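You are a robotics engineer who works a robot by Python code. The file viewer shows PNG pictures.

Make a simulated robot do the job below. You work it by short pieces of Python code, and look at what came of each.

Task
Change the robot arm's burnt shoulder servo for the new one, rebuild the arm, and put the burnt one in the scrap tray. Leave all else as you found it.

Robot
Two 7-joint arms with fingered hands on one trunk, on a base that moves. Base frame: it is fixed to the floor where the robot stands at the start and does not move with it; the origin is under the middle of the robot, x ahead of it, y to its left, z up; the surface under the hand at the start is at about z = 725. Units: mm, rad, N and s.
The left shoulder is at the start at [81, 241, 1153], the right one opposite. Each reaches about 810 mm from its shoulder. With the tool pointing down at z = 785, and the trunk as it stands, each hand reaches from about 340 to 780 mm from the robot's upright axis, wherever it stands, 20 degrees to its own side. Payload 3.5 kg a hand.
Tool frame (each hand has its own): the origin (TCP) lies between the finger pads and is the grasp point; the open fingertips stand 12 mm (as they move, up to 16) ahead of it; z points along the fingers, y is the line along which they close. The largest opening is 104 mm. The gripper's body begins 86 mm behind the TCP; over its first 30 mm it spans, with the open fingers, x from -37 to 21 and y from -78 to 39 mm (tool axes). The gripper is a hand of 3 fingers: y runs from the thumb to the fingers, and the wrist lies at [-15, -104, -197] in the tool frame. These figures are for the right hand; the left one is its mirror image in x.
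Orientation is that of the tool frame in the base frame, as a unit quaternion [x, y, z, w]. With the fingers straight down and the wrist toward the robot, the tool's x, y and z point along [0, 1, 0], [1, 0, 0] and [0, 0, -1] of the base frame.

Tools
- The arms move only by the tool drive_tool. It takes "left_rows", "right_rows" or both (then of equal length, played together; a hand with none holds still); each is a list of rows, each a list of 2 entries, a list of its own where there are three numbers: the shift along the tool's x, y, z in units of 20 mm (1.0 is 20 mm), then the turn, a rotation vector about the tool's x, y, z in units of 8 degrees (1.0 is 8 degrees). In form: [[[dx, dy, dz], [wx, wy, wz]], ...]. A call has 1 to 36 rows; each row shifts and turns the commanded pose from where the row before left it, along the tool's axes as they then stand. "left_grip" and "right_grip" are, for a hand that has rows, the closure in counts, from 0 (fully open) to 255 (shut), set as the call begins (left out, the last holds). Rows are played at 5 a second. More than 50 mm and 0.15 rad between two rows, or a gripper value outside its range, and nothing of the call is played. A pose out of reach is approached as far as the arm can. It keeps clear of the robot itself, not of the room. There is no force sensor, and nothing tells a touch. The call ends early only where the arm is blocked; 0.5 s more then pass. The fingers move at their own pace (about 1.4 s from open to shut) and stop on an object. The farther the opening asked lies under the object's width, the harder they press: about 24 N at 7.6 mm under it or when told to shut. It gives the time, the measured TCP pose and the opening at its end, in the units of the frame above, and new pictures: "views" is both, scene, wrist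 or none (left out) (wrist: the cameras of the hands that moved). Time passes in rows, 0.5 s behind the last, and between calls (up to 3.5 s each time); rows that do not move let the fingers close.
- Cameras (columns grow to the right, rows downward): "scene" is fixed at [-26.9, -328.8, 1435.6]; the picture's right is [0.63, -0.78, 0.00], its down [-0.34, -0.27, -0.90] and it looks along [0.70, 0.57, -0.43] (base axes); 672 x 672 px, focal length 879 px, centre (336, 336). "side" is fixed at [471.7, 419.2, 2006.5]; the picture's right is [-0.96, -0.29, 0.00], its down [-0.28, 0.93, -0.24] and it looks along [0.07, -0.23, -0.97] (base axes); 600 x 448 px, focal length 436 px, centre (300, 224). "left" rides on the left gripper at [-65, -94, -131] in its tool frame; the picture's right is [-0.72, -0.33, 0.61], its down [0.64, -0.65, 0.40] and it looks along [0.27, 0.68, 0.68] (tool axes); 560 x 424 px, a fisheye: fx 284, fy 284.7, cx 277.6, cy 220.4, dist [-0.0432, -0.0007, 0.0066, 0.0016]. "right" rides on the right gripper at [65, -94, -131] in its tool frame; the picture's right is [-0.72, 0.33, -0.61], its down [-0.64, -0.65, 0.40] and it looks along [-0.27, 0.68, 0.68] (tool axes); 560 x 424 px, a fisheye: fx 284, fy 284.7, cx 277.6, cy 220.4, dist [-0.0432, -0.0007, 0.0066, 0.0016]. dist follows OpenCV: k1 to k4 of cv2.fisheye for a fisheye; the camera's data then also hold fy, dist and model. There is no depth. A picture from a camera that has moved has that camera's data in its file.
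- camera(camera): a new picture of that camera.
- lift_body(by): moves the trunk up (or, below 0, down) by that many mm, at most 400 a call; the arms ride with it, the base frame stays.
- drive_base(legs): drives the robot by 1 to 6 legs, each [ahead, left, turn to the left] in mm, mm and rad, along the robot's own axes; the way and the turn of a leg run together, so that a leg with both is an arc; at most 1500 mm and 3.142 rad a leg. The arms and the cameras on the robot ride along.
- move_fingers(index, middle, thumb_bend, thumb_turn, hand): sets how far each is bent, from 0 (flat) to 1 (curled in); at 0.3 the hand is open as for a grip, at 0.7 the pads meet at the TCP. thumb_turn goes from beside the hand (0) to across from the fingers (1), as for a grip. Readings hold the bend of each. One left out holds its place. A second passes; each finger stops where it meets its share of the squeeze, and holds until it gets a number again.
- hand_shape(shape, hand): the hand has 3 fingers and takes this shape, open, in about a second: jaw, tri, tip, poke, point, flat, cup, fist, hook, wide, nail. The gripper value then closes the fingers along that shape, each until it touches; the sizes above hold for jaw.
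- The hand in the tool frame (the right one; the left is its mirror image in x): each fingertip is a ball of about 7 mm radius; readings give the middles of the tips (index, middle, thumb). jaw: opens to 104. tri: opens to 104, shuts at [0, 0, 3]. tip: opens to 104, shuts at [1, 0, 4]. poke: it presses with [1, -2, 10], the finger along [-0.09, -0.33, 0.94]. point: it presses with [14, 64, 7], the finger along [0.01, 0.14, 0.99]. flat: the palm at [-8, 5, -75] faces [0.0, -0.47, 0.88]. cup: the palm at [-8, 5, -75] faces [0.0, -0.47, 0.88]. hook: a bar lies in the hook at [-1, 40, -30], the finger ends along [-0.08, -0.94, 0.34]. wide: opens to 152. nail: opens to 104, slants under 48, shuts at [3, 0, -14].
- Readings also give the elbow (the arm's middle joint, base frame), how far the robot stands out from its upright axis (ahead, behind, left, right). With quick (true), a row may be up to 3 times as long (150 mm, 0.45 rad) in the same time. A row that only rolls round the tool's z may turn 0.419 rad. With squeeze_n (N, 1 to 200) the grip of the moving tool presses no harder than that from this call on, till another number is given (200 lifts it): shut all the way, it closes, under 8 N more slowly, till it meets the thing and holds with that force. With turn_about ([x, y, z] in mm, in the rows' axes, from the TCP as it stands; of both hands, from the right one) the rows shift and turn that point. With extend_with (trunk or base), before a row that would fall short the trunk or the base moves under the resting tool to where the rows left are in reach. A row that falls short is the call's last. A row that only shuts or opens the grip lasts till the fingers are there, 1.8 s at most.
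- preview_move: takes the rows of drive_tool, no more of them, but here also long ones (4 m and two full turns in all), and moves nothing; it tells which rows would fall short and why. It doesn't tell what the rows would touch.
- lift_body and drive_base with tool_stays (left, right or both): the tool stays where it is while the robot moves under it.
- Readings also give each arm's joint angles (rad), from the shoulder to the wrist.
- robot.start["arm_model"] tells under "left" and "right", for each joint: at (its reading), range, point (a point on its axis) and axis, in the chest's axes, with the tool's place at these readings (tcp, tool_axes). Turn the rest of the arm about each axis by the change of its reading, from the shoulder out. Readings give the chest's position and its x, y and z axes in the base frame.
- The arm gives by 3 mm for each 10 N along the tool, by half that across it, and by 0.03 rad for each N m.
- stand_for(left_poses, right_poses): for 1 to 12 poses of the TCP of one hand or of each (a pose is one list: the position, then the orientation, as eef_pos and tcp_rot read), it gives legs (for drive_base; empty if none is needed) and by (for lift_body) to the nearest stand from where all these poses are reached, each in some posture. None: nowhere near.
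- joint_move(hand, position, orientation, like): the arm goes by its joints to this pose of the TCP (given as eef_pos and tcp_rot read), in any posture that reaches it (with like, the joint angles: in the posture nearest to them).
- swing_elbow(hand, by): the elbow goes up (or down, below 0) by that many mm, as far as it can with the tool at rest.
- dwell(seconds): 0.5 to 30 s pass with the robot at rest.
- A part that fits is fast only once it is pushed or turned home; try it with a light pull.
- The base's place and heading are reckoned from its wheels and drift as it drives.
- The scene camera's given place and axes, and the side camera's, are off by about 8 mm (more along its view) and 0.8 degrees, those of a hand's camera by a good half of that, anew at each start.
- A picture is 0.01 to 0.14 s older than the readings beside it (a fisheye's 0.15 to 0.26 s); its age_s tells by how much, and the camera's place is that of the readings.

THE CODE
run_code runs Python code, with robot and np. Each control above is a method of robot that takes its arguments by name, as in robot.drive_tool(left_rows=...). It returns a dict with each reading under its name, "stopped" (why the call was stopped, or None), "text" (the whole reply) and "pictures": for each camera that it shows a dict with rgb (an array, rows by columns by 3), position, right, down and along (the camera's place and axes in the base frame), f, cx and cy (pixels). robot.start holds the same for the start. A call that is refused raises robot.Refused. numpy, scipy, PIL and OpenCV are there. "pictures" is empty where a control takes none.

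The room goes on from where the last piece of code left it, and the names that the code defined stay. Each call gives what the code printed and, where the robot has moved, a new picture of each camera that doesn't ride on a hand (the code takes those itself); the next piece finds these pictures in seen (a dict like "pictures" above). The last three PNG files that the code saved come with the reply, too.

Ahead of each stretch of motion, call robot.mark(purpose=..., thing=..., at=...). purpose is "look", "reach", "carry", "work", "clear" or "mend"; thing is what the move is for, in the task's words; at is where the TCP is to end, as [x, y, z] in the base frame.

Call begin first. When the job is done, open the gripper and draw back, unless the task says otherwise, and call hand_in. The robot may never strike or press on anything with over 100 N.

Request:
begin()

```text
The code runs in /workdir/runs/start0.
t: 0.0
left_eef_pos: [449.4, 346.9, 1298.1]
left_tcp_rot: [0.707, 0.707, 0.0, 0.0]
left_gripper_width: 103.8
left_shape: jaw
left_bend: [0.3, 0.3, 0.3, 0.97]
left_fingertips: [[-6.1, 58.5, 3.3], [10.9, 59.1, 3.9], [-0.3, -58.7, 1.7]]
left_joint angles: [2.302, 0.977, -1.061, 1.583, 1.524, -2.011, 0.583]
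left_elbow: [235.5, 479.1, 1262.8]
right_eef_pos: [560.9, -88.0, 1268.7]
right_tcp_rot: [0.707, 0.707, 0.0, 0.0]
right_gripper_width: 103.5
right_shape: jaw
right_bend: [0.3, 0.3, 0.3, 0.97]
right_fingertips: [[5.7, 58.0, 2.8], [-11.7, 59.4, 3.8], [0.1, -58.2, 1.6]]
right_joint angles: [2.061, 0.178, -0.873, 1.227, 1.0, -2.011, 0.801]
right_elbow: [360.3, -272.6, 1264.4]
trunk travel left (down, up): [-250.0, 504.0]
robot x, y, heading: [3.6, -0.7, 0.002]
stands out: [636.0, 240.0, 549.0, 349.0]
chest position: [61.6, -0.9, 1155.9]
chest axes: [[0.9853, 0.0, -0.1709], [0.0, 1.0, 0.0], [0.1709, 0.0, 0.9853]]
at 0 s; pictures: scene, side
```

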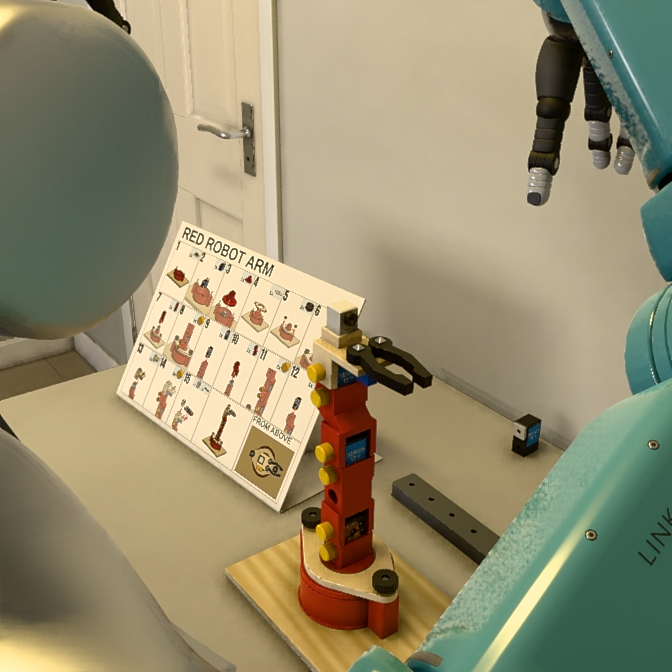

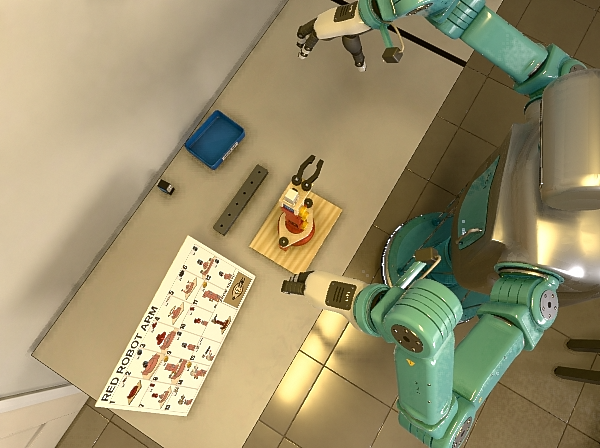

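```python
import numpy as np, cv2, os
from PIL import Image
print(os.getcwd())
print(robot.start.keys())
P=robot.start['pictures']
for k,v in P.items():
    print(k,{a:(b if a!='rgb' else b.shape) for a,b in v.items()})
def crop(img,x0,y0,x1,y1,s,name):
    im=Image.fromarray(img[y0:y1,x0:x1]).resize((int((x1-x0)*s),int((y1-y0)*s)),Image.LANCZOS); im.save(name)
crop(P['scene']['rgb'],100,210,380,520,4,'card.png')
crop(P['scene']['rgb'],260,280,460,660,3.2,'arm.png')
print(robot.start['arm_model'])
print(robot.start['text'])
```

```text
/workdir/runs/start0
dict_keys(['stopped', 'text', 't', 'left_eef_pos', 'left_tcp_rot', 'left_gripper_width', 'left_shape', 'left_bend', 'left_fingertips', 'left_joint angles', 'left_elbow', 'right_eef_pos', 'right_tcp_rot', 'right_gripper_width', 'right_shape', 'right_bend', 'right_fingertips', 'right_joint angles', 'right_elbow', 'trunk travel left (down, up)', 'robot x, y, heading', 'stands out', 'chest position', 'chest axes', 'pictures', 'arm_model'])
scene {'position': array([ -26.9, -328.8, 1435.6]), 'right': array([ 0.6276, -0.7785,  0.    ]), 'down': array([-0.3379, -0.2724, -0.9009]), 'along': array([ 0.7014,  0.5654, -0.4341]), 'f': 879.1, 'cx': 336.0, 'cy': 336.0, 'age_s': 0.047, 'rgb': (672, 672, 3)}
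right {'position': array([ 464.9,  -23.2, 1400. ]), 'right': array([ 0.3244, -0.7193,  0.6143]), 'down': array([-0.6533, -0.64  , -0.4045]), 'along': array([ 0.6841, -0.2702, -0.6775]), 'f': 284.0, 'cx': 277.6, 'cy': 220.4, 'fy': 284.7, 'dist': array([-0.0432, -0.0007,  0.0066,  0.0016]), 'model': 'fisheye', 'age_s': 0.209, 'rgb': (424, 560, 3)}
left {'position': array([ 354.2,  282.5, 1428.4]), 'right': array([-0.3247, -0.7201, -0.6133]), 'down': array([-0.6537,  0.6395, -0.4048]), 'along': array([ 0.6836,  0.2694, -0.6783]), 'f': 284.0, 'cx': 277.6, 'cy': 220.4, 'fy': 284.7, 'dist': array([-0.0432, -0.0007,  0.0066,  0.0016]), 'model': 'fisheye', 'age_s': 0.209, 'rgb': (424, 560, 3)}
side {'position': array([ 471.7,  419.2, 2006.5]), 'right': array([-0.9568, -0.2906,  0.    ]), 'down': array([-0.2819,  0.9282, -0.243 ]), 'along': array([ 0.0706, -0.2325, -0.97  ]), 'f': 436.5, 'cx': 300.0, 'cy': 224.0, 'age_s': 0.05, 'rgb': (448, 600, 3)}
{'left': {'at': [2.30244, 0.97826, -1.06046, 1.58336, 1.52385, -2.0101, 0.58259], 'range': [[-1.15192, 2.96706], [-0.40143, 2.56563], [-2.56563, 2.56563], [0.03491, 2.51327], [-2.86234, 2.86234], [-2.00713, 2.00713], [-3.00197, 3.00197]], 'point': [[20.0, 173.5, 0.0], [20.0, 240.5, 0.0], [57.6, 315.6, 33.8], [151.4, 476.7, 136.9], [181.9, 456.0, 222.9], [221.1, 361.8, 382.4], [261.2, 361.8, 344.8]], 'axis': [[0.0, -1.0, 0.0], [-0.6681, 0.0, 0.7441], [-0.4156, -0.8295, -0.3731], [0.8845, -0.2729, -0.3785], [-0.2069, 0.4978, -0.8423], [-0.3763, -0.8352, -0.4011], [-0.7294, 0.0001, 0.6841]], 'slides': [False, False, False, False, False, False, False], 'tcp': [357.7, 346.6, 205.9], 'tool_axes': [[-0.0001, 1.0, -0.0002], [0.9853, 0.0001, 0.1708], [0.1708, -0.0002, -0.9853]]}, 'right': {'at': [2.06054, 0.17872, -0.87301, 1.22732, 1.0006, -2.00992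, 0.80146], 'range': [[-1.15192, 2.96706], [-0.40143, 2.56563], [-2.56563, 2.56563], [0.03491, 2.51327], [-2.86234, 2.86234], [-2.00713, 2.00713], [-3.00197, 3.00197]], 'point': [[20.0, -173.5, 0.0], [20.0, -240.5, 0.0], [98.6, -256.6, 41.9], [276.7, -272.4, 157.7], [312.7, -226.6, 231.0], [335.7, -103.5, 373.0], [375.8, -103.6, 335.3]], 'axis': [[0.0, -1.0, 0.0], [0.4704, 0.0, -0.8825], [0.8684, -0.1777, 0.4629], [-0.4612, -0.6322, 0.6226], [0.1211, 0.6502, 0.75], [0.4911, -0.6959, 0.524], [0.7293, -0.0006, -0.6842]], 'slides': [False, False, False, False, False, False, False], 'tcp': [472.2, -88.5, 196.4], 'tool_axes': [[0.0007, 1.0, -0.0001], [0.9853, -0.0006, 0.1707], [0.1707, -0.0002, -0.9853]]}}
t: 0.0
left_eef_pos: [449.4, 346.9, 1298.1]
left_tcp_rot: [0.707, 0.707, 0.0, 0.0]
left_gripper_width: 103.8
left_shape: jaw
left_bend: [0.3, 0.3, 0.3, 0.97]
left_fingertips: [[-6.1, 58.5, 3.3], [10.9, 59.1, 3.9], [-0.3, -58.7, 1.7]]
left_joint angles: [2.302, 0.977, -1.061, 1.583, 1.524, -2.011, 0.583]
left_elbow: [235.5, 479.1, 1262.8]
right_eef_pos: [560.9, -88.0, 1268.7]
right_tcp_rot: [0.707, 0.707, 0.0, 0.0]
right_gripper_width: 103.5
right_shape: jaw
right_bend: [0.3, 0.3, 0.3, 0.97]
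right_fingertips: [[5.7, 58.0, 2.8], [-11.7, 59.4, 3.8], [0.1, -58.2, 1.6]]
right_joint angles: [2.061, 0.178, -0.873, 1.227, 1.0, -2.011, 0.801]
right_elbow: [360.3, -272.6, 1264.4]
trunk travel left (down, up): [-250.0, 504.0]
robot x, y, heading: [3.6, -0.7, 0.002]
stands out: [636.0, 240.0, 549.0, 349.0]
chest position: [61.6, -0.9, 1155.9]
chest axes: [[0.9853, 0.0, -0.1709], [0.0, 1.0, 0.0], [0.1709, 0.0, 0.9853]]
at 0 s; pictures: card.png, arm.png
```

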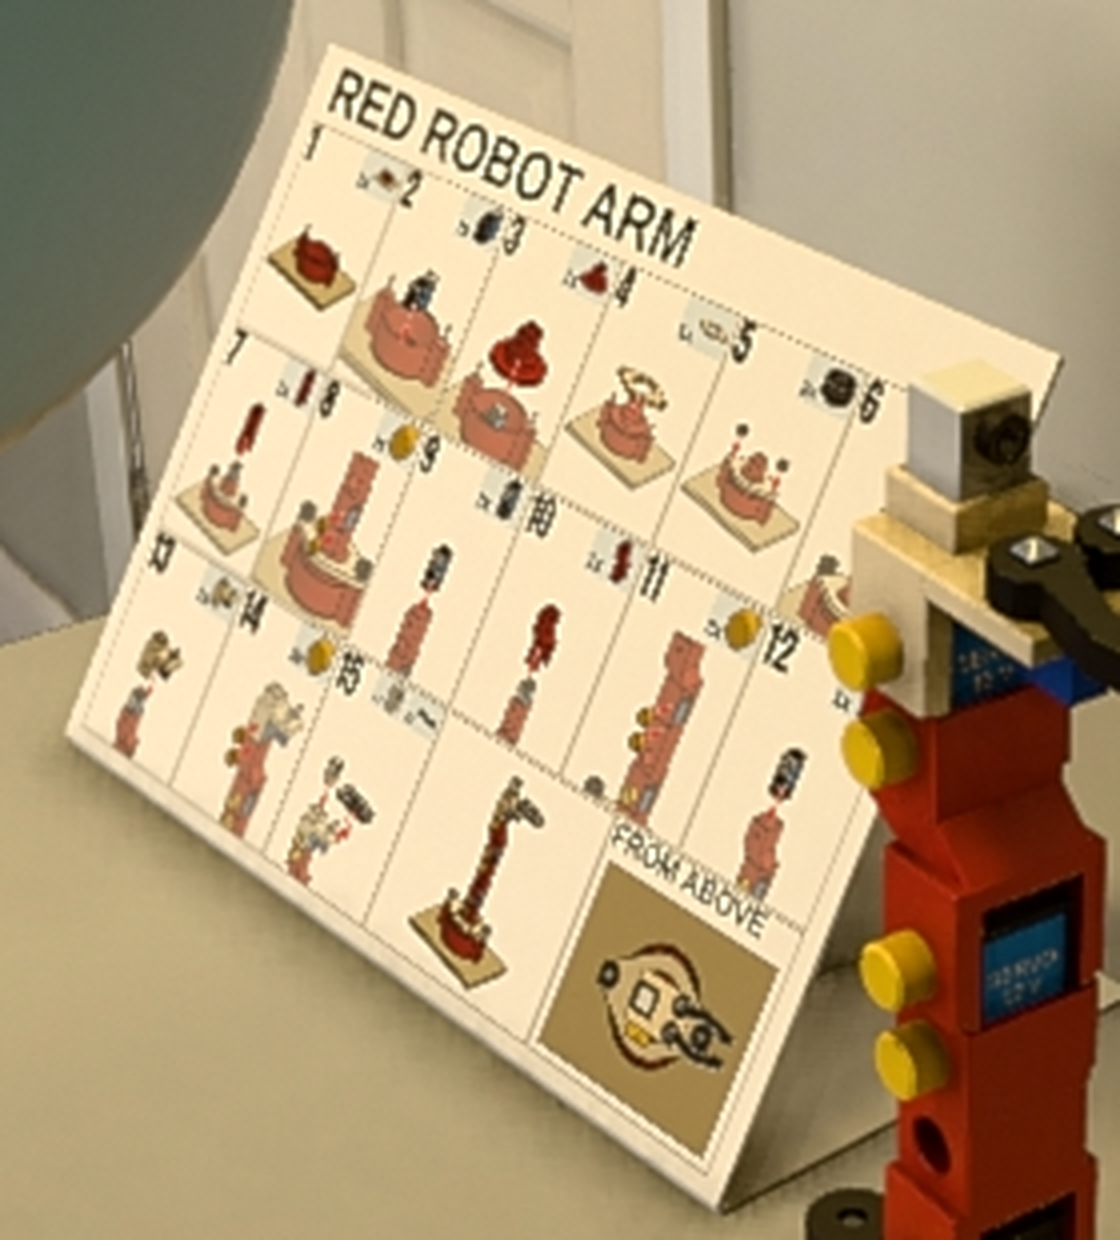

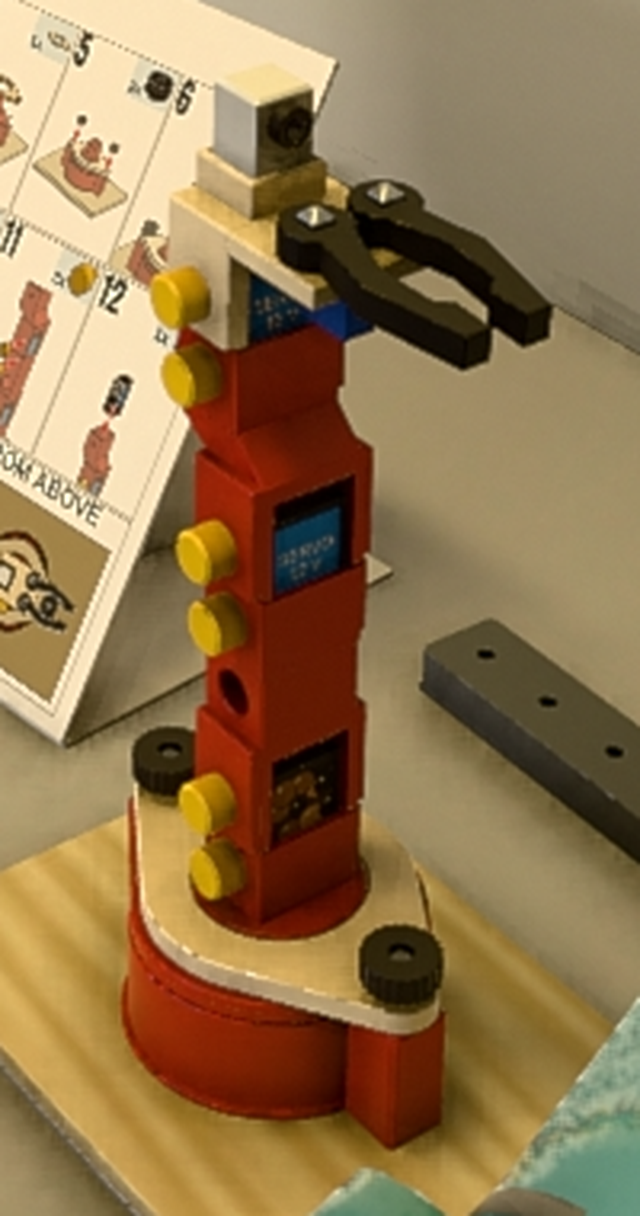

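```python
def save(img,name,s=2):
    Image.fromarray(img).resize((int(img.shape[1]*s),int(img.shape[0]*s)),Image.LANCZOS).save(name)
save(P['left']['rgb'],'l.png',2.2); save(P['right']['rgb'],'r.png',2.2)
crop(P['side']['rgb'],80,90,380,430,4,'side.png')
```

```text
at 0 s; pictures: l.png, r.png, side.png
```

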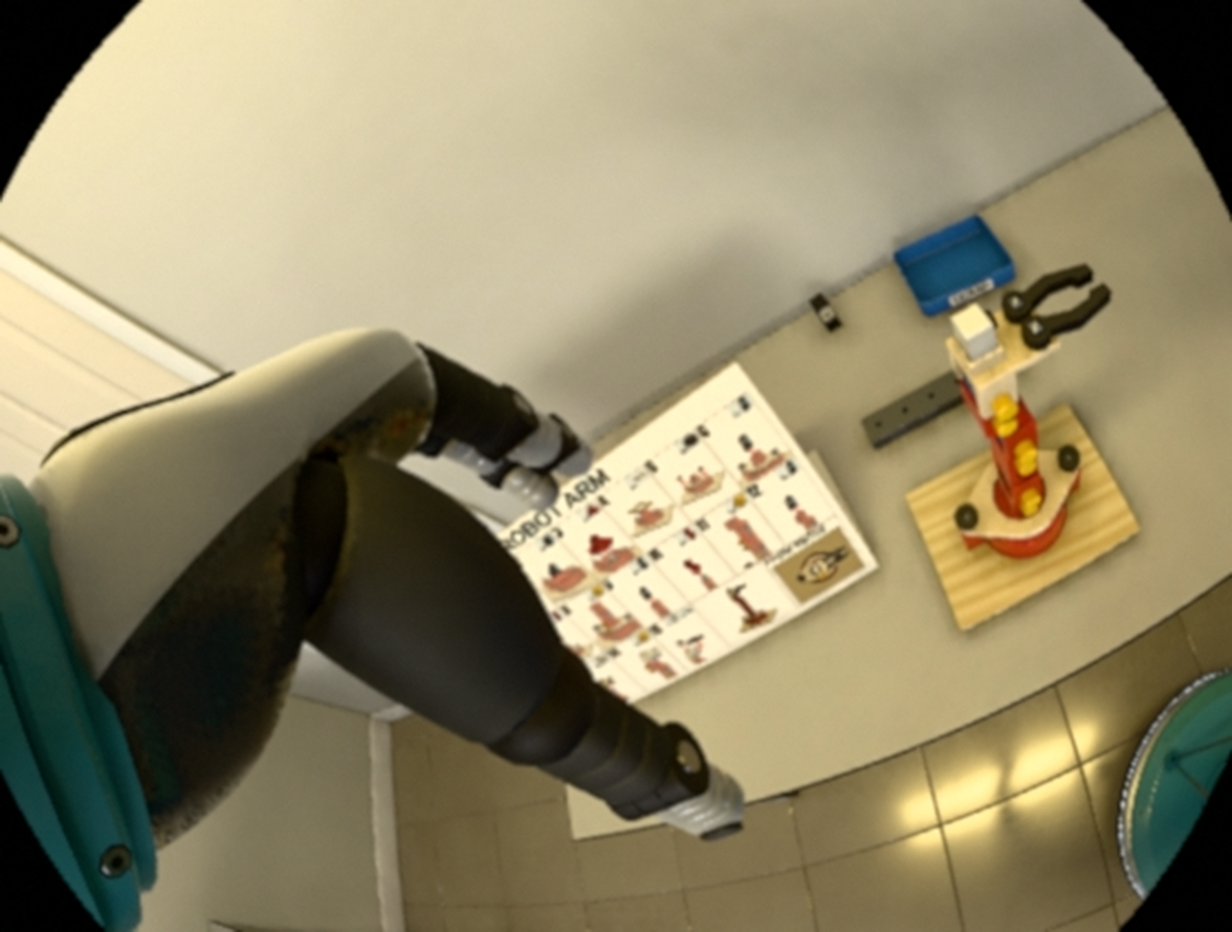

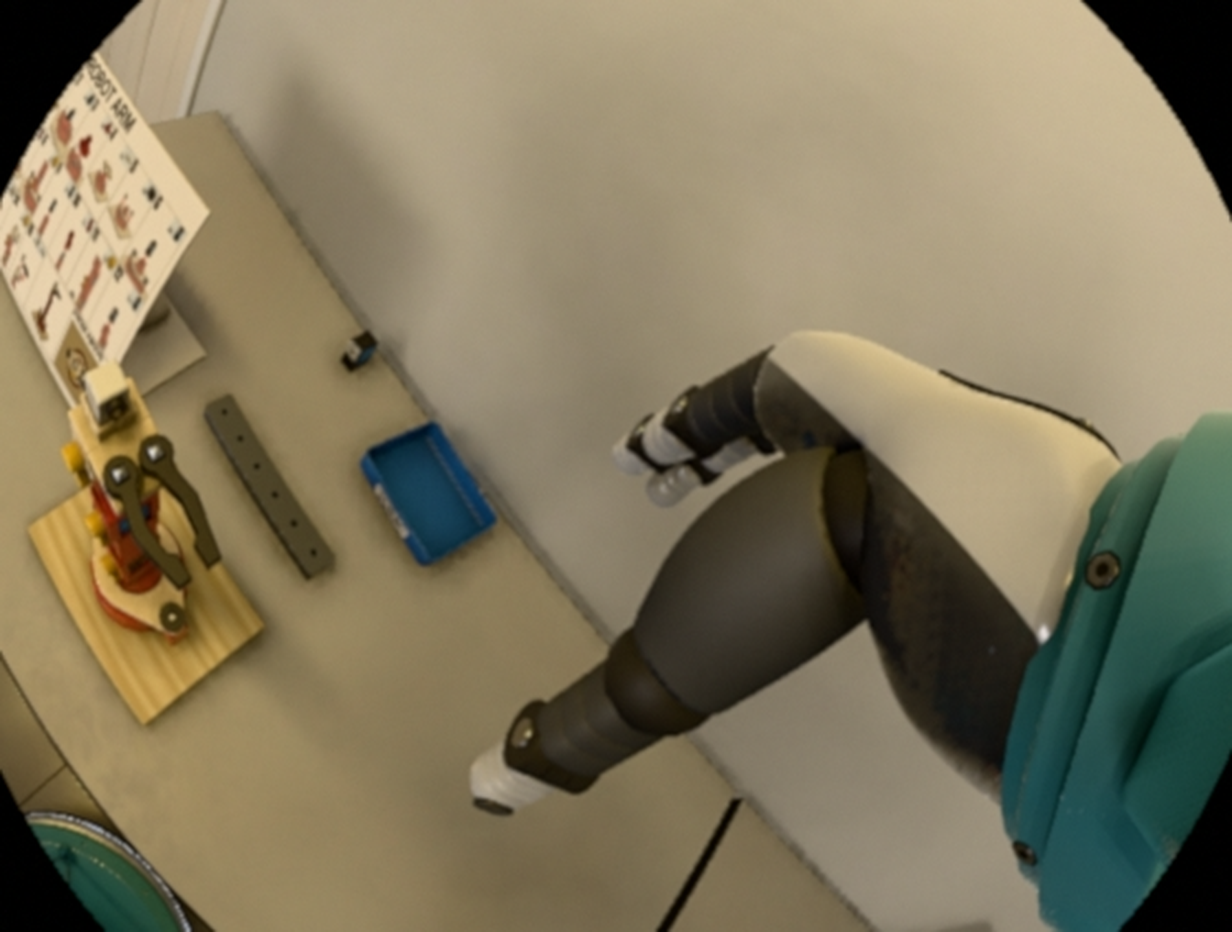

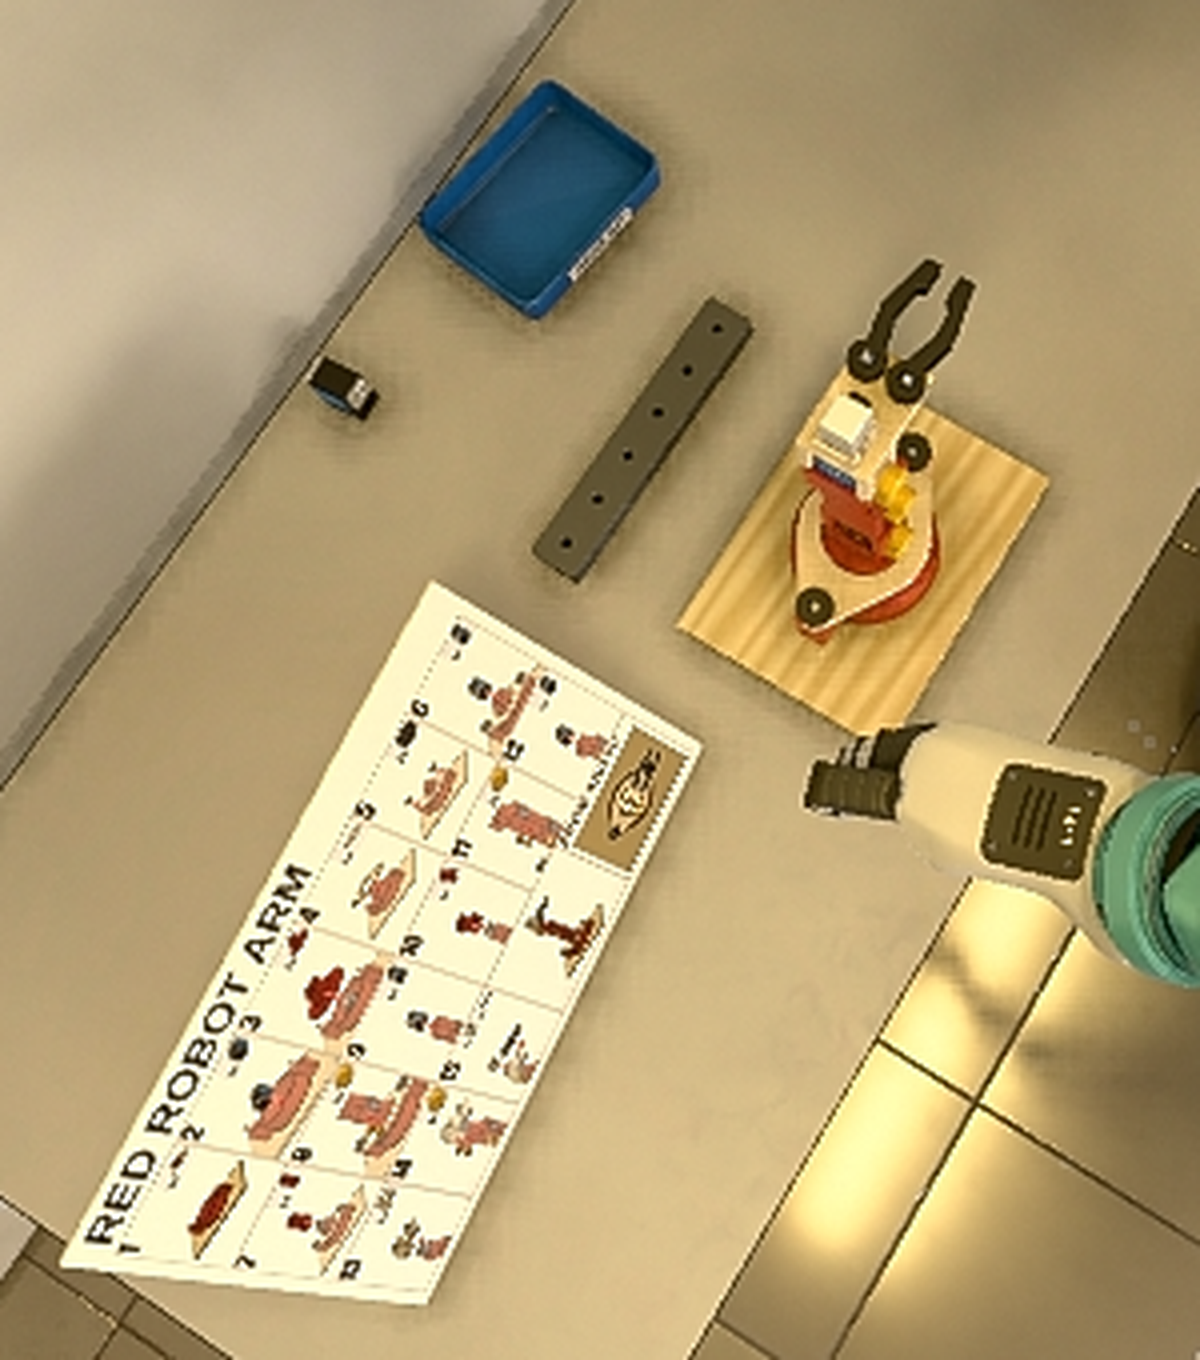

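```python
from scipy.spatial.transform import Rotation as Rot
from scipy.optimize import least_squares
np.set_printoptions(precision=2,suppress=True,linewidth=160)
def camR(c): 
    R=np.array([c['right'],c['down'],c['along']],float).T
    u,s,vt=np.linalg.svd(R); return u@vt
def proj(c,X):
    X=np.atleast_2d(np.array(X,float)); p=(X-c['position'])@camR(c)
    if c.get('model')=='fisheye':
        r=np.hypot(p[:,0],p[:,1]); th=np.arctan2(r,p[:,2]); k=c['dist']
        td=th*(1+k[0]*th**2+k[1]*th**4+k[2]*th**6+k[3]*th**8)
        s=td/np.maximum(r,1e-9)
        return np.c_[c['f']*p[:,0]*s+c['cx'],c['fy']*p[:,1]*s+c['cy']]
    return np.c_[c['f']*p[:,0]/p[:,2]+c['cx'],c['f']*p[:,1]/p[:,2]+c['cy']]
def ray(c,uv):
    u,v=uv
    if c.get('model')=='fisheye':
        x=(u-c['cx'])/c['f']; y=(v-c['cy'])/c['fy']; td=np.hypot(x,y); k=c['dist']; th=td
        for i in range(20):
            th=th-(th*(1+k[0]*th**2+k[1]*th**4+k[2]*th**6+k[3]*th**8)-td)/(1+3*k[0]*th**2+5*k[1]*th**4+7*k[2]*th**6+9*k[3]*th**8)
        d=np.array([np.sin(th)*x/td,np.sin(th)*y/td,np.cos(th)])
    else:
        d=np.array([(u-c['cx'])/c['f'],(v-c['cy'])/c['f'],1.]); d/=np.linalg.norm(d)
    return camR(c)@d
def onz(c,uv,z):
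    d=ray(c,uv); return c['position']+d*(z-c['position'][2])/d[2]
def tri(obs):
    A=np.zeros((3,3));b=np.zeros(3)
    for c,uv in obs:
        d=ray(c,uv); M=np.eye(3)-np.outer(d,d); A+=M; b+=M@c['position']
    X=np.linalg.solve(A,b)
    return X,[np.round(proj(c,X)[0]-uv,1) for c,uv in obs]
from PIL import ImageDraw
def zoom(c,x0,y0,x1,y1,s,name,step=10,pts=None,gam=1.0,lines=None):
    img=c['rgb'] if isinstance(c,dict) else c
    x0,y0,x1,y1=[int(round(a)) for a in (x0,y0,x1,y1)]
    im=Image.fromarray(img).crop((x0,y0,x1,y1))
    if gam!=1.0: im=Image.fromarray((255*(np.array(im)/255.)**gam).astype(np.uint8))
    im=im.resize((int((x1-x0)*s),int((y1-y0)*s)),Image.BICUBIC); d=ImageDraw.Draw(im)
    # continuous pixel coordinates: pixel i spans i..i+1
    for x in range((x0//step+1)*step,x1,step):
        d.line([((x-x0)*s,0),((x-x0)*s,8)],fill=(0,255,255)); d.text(((x-x0)*s+2,8),str(x),fill=(0,255,255))
    for y in range((y0//step+1)*step,y1,step):
        d.line([(0,(y-y0)*s),(8,(y-y0)*s)],fill=(0,255,255)); d.text((10,(y-y0)*s-5),str(y),fill=(0,255,255))
    if pts is not None:
        for p in pts:
            X,Y=(p[0]-x0)*s,(p[1]-y0)*s
            d.line([(X-4,Y),(X+4,Y)],fill=(0,255,0)); d.line([(X,Y-4),(X,Y+4)],fill=(0,255,0))
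    if lines is not None:
        for L in lines:
            d.line([((p[0]-x0)*s,(p[1]-y0)*s) for p in L],fill=(0,255,0))
    if name: im.save(name)
    return im
S,D,L0,R0=P['scene'],P['side'],P['left'],P['right']
zoom(S,280,440,420,660,6,'a.png',gam=0.7)
zoom(S,290,285,450,460,6,'b.png',gam=0.7)
zoom(S,490,400,570,470,10,'c.png',gam=0.7)
```

```text
at 0 s; pictures: a.png, b.png, c.png
```

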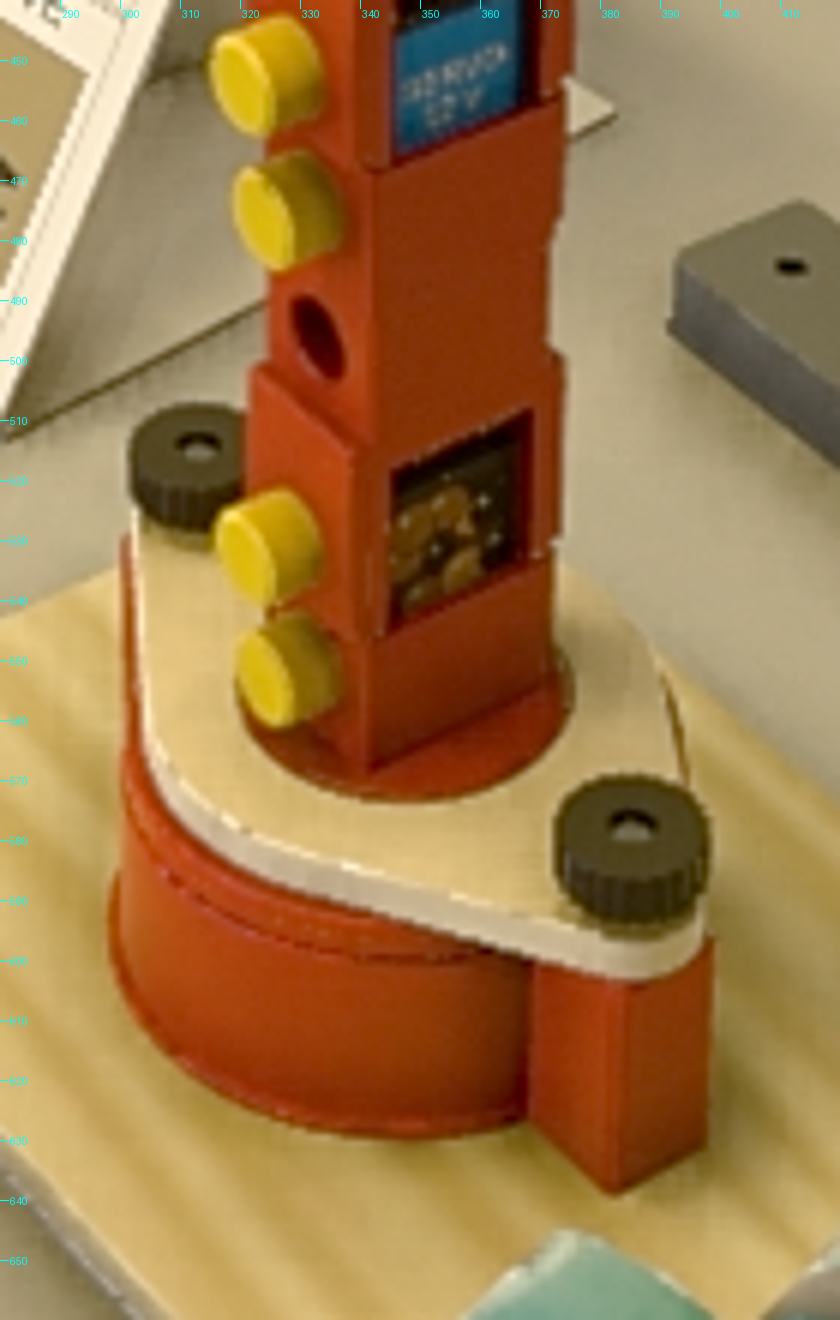

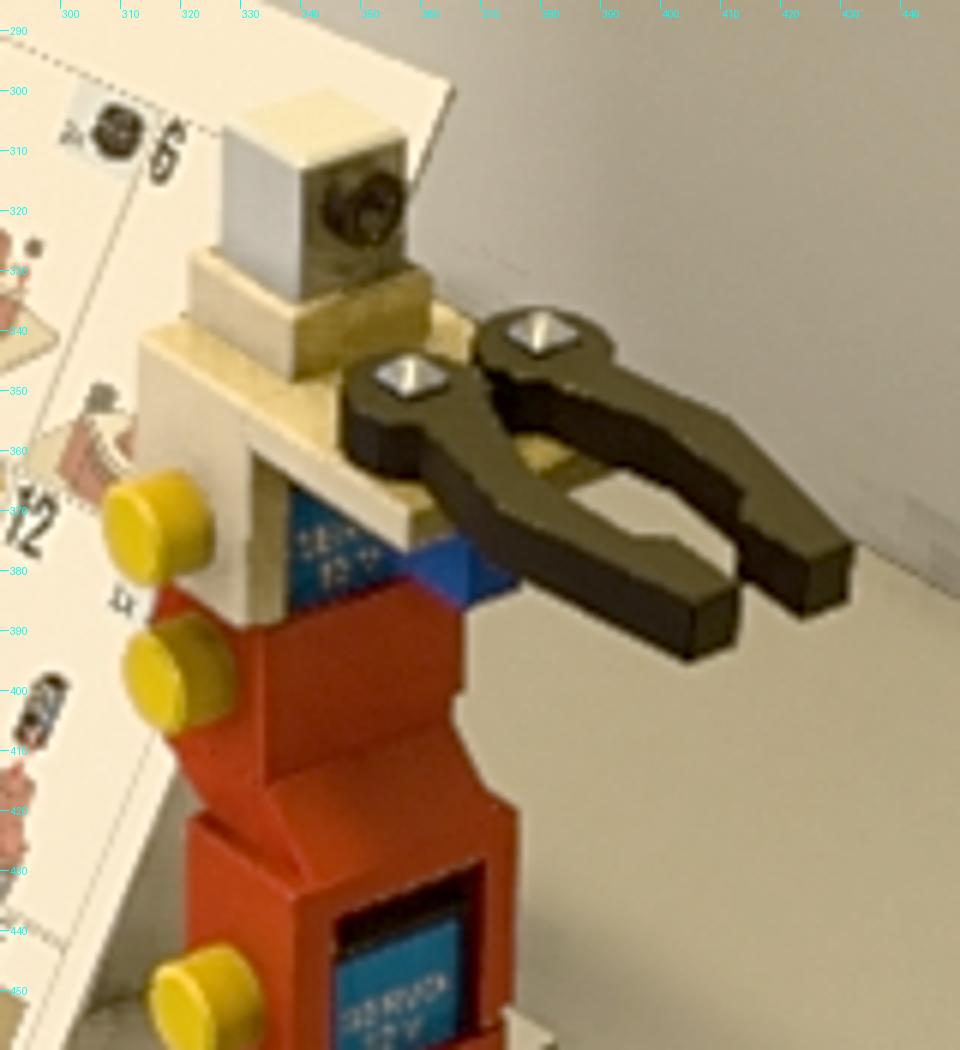

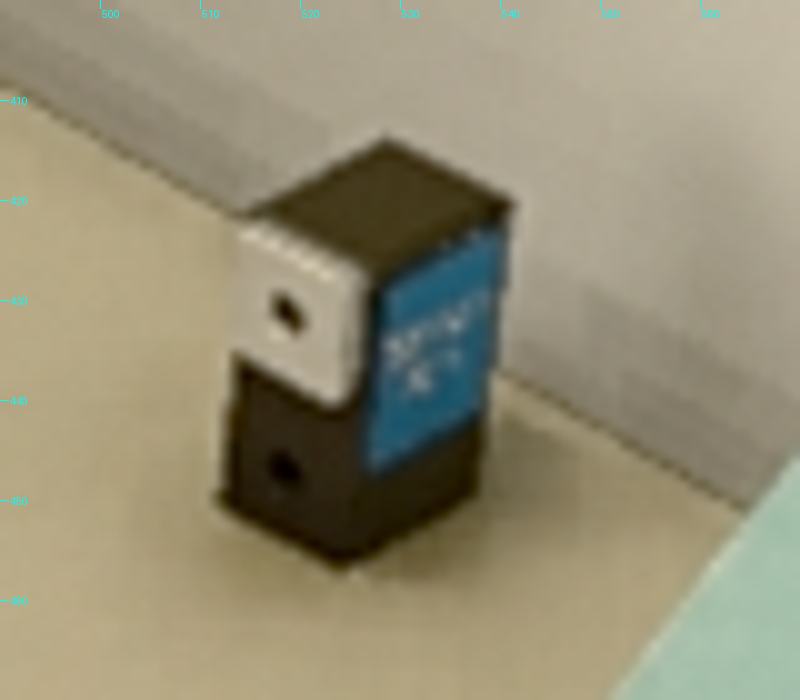

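```python
zoom(D,200,140,350,285,8,'a.png',gam=0.8)
zoom(L0,380,110,530,295,7,'b.png',gam=0.8)
zoom(R0,0,140,170,340,6.5,'c.png',gam=0.8)
```

```text
at 0 s; pictures: a.png, b.png, c.png
```

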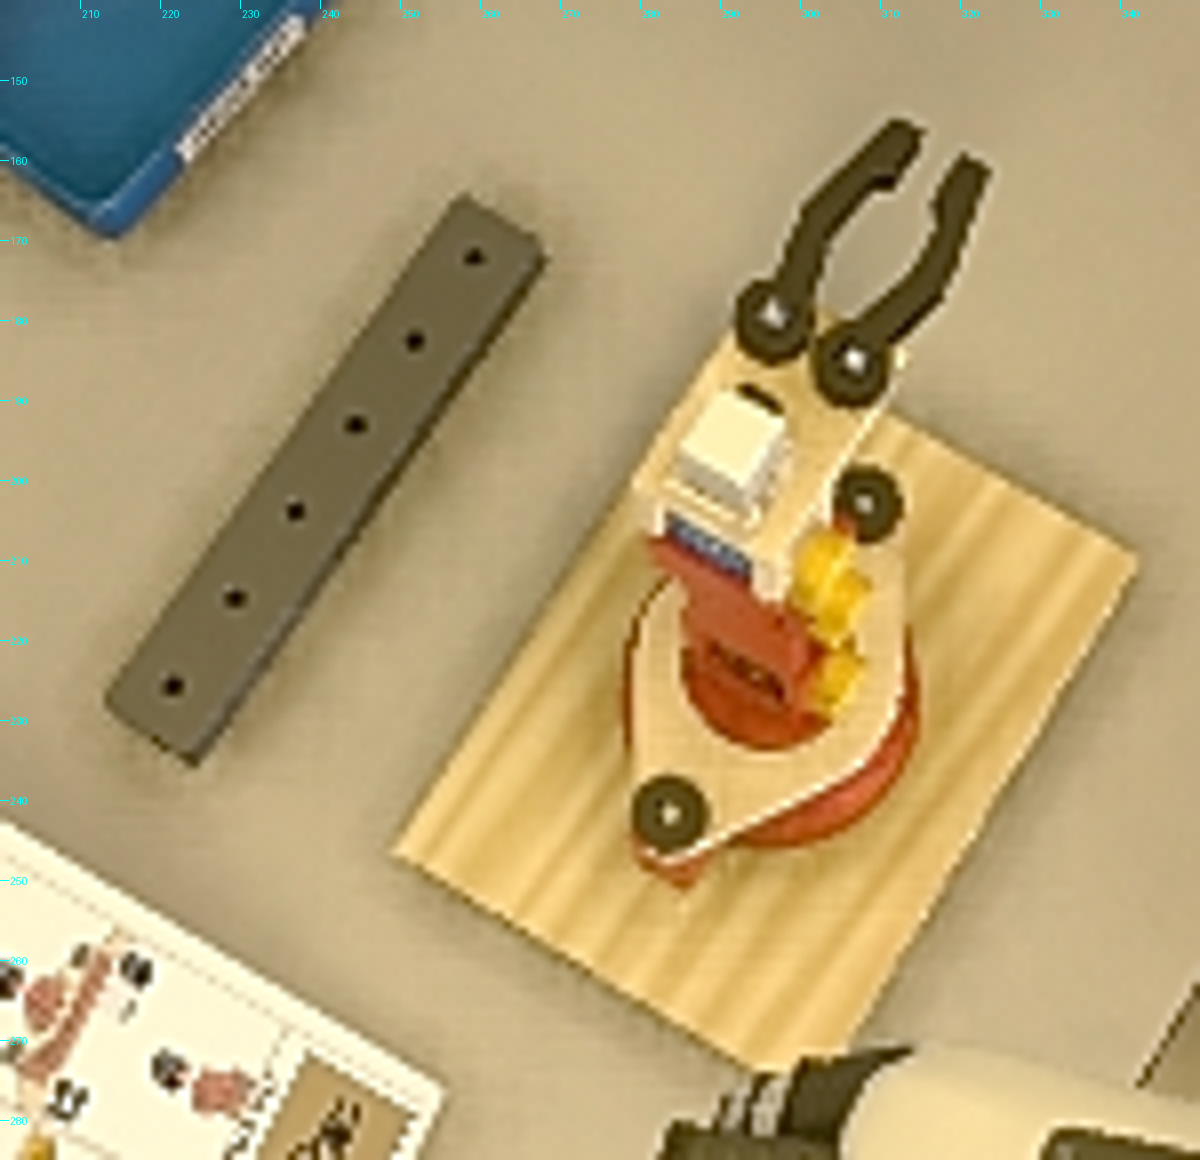

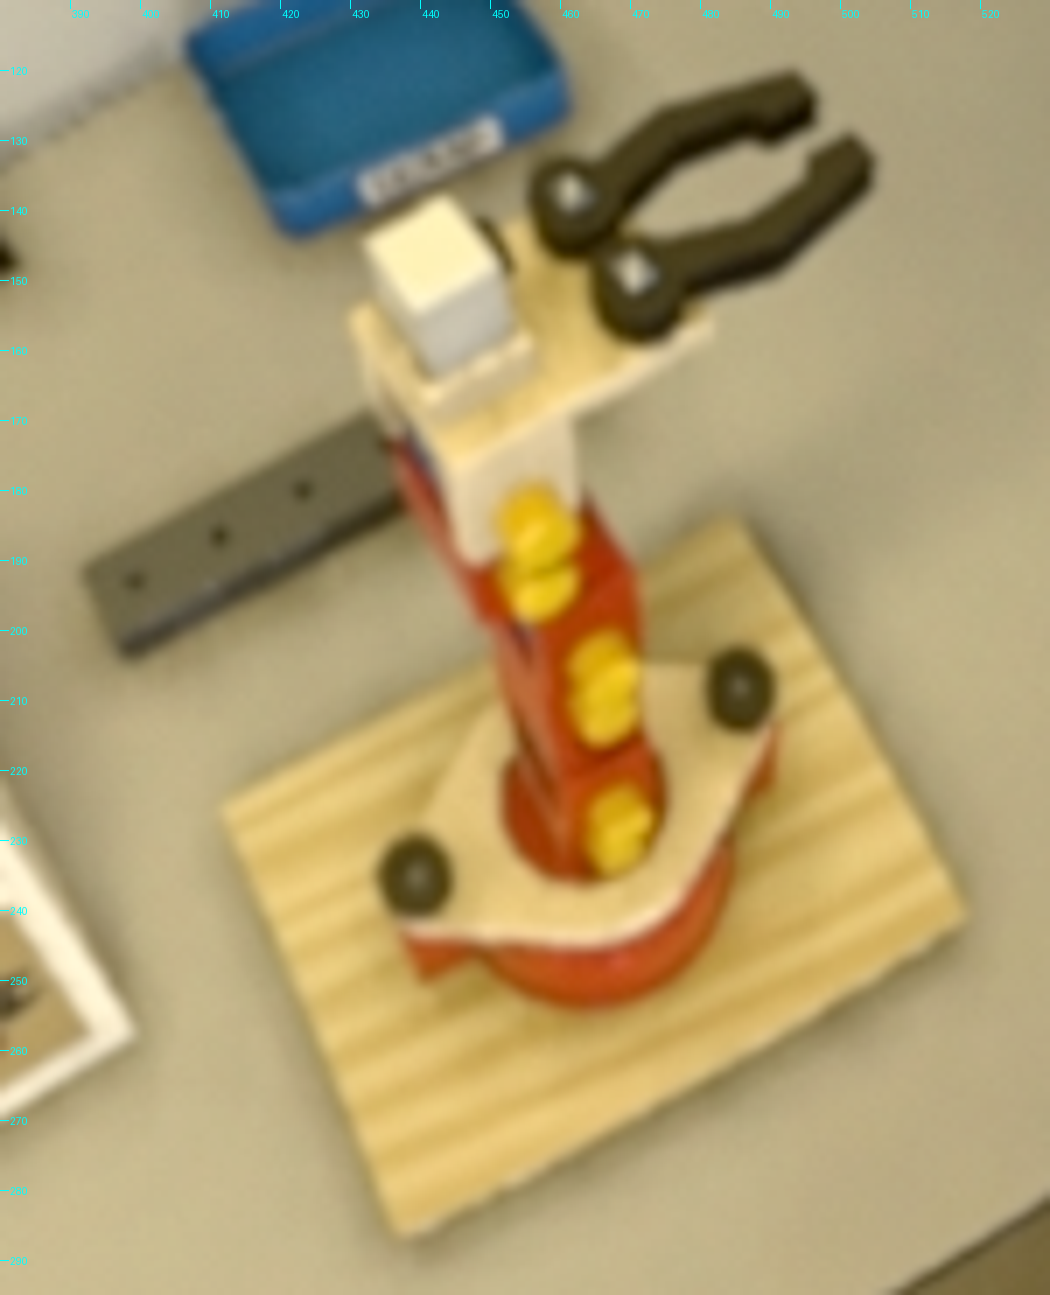

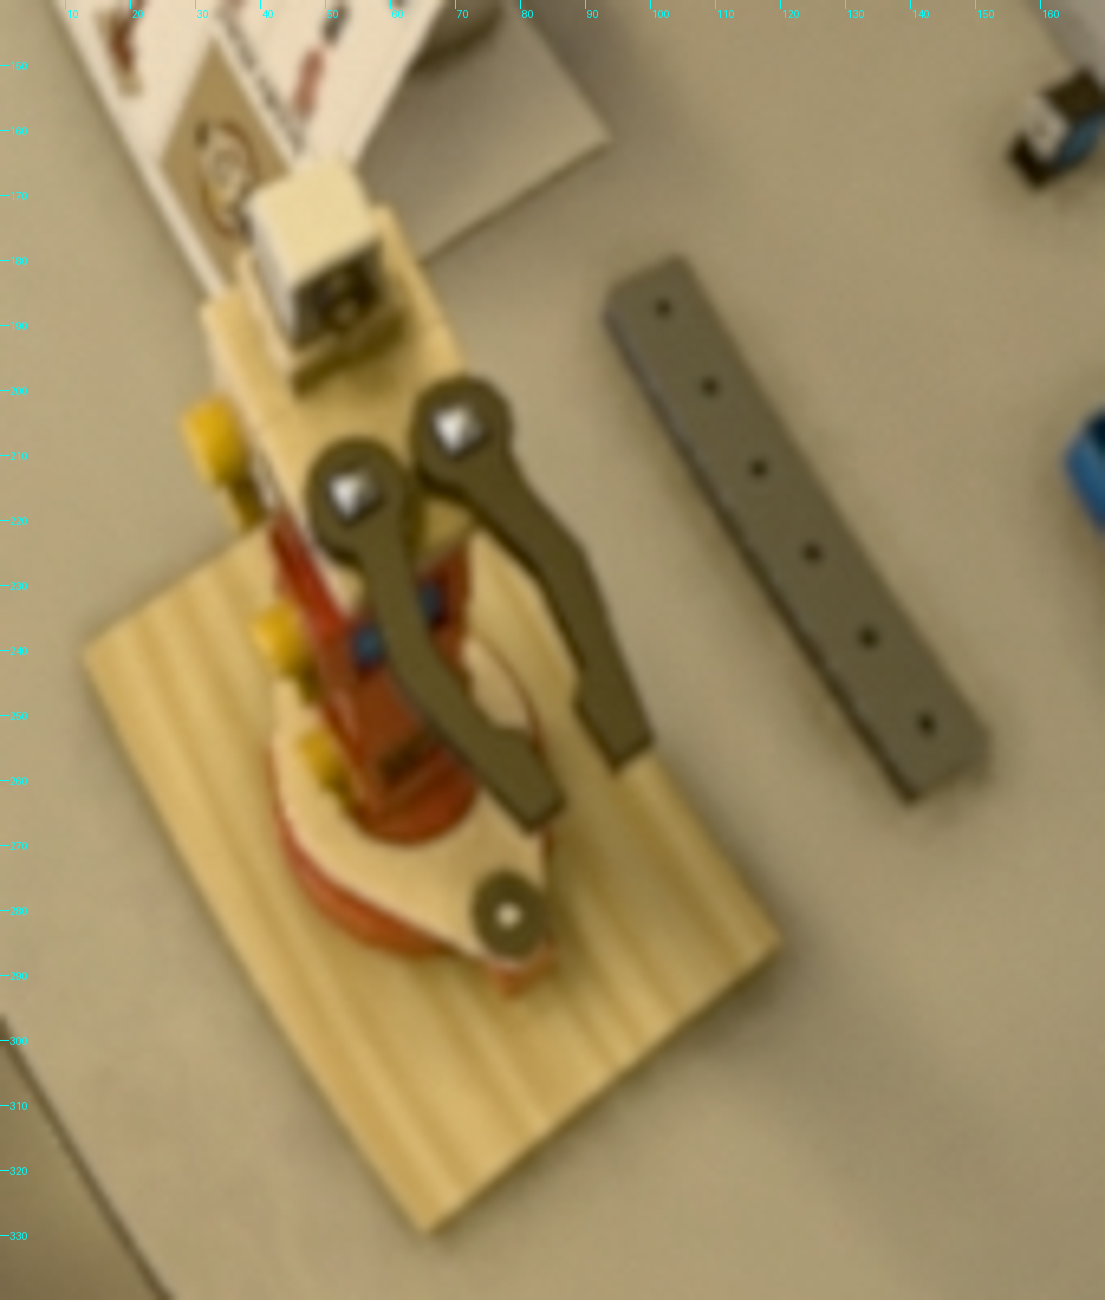

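```python
zoom(S,100,205,500,672,2.8,'a.png',step=20)
zoom(D,20,95,270,425,4,'b.png',step=20)
im1=zoom(L0,220,85,470,390,3.2,None,step=20); im2=zoom(R0,20,10,240,270,3.7,None,step=20)
def side_by_side(ims,name):
    W=sum(i.width for i in ims);H=max(i.height for i in ims); o=Image.new('RGB',(W,H));x=0
    for i in ims: o.paste(i,(x,0)); x+=i.width
    o.save(name)
side_by_side([im1,im2],'c.png')
```

```text
at 0 s; pictures: a.png, b.png, c.png
```

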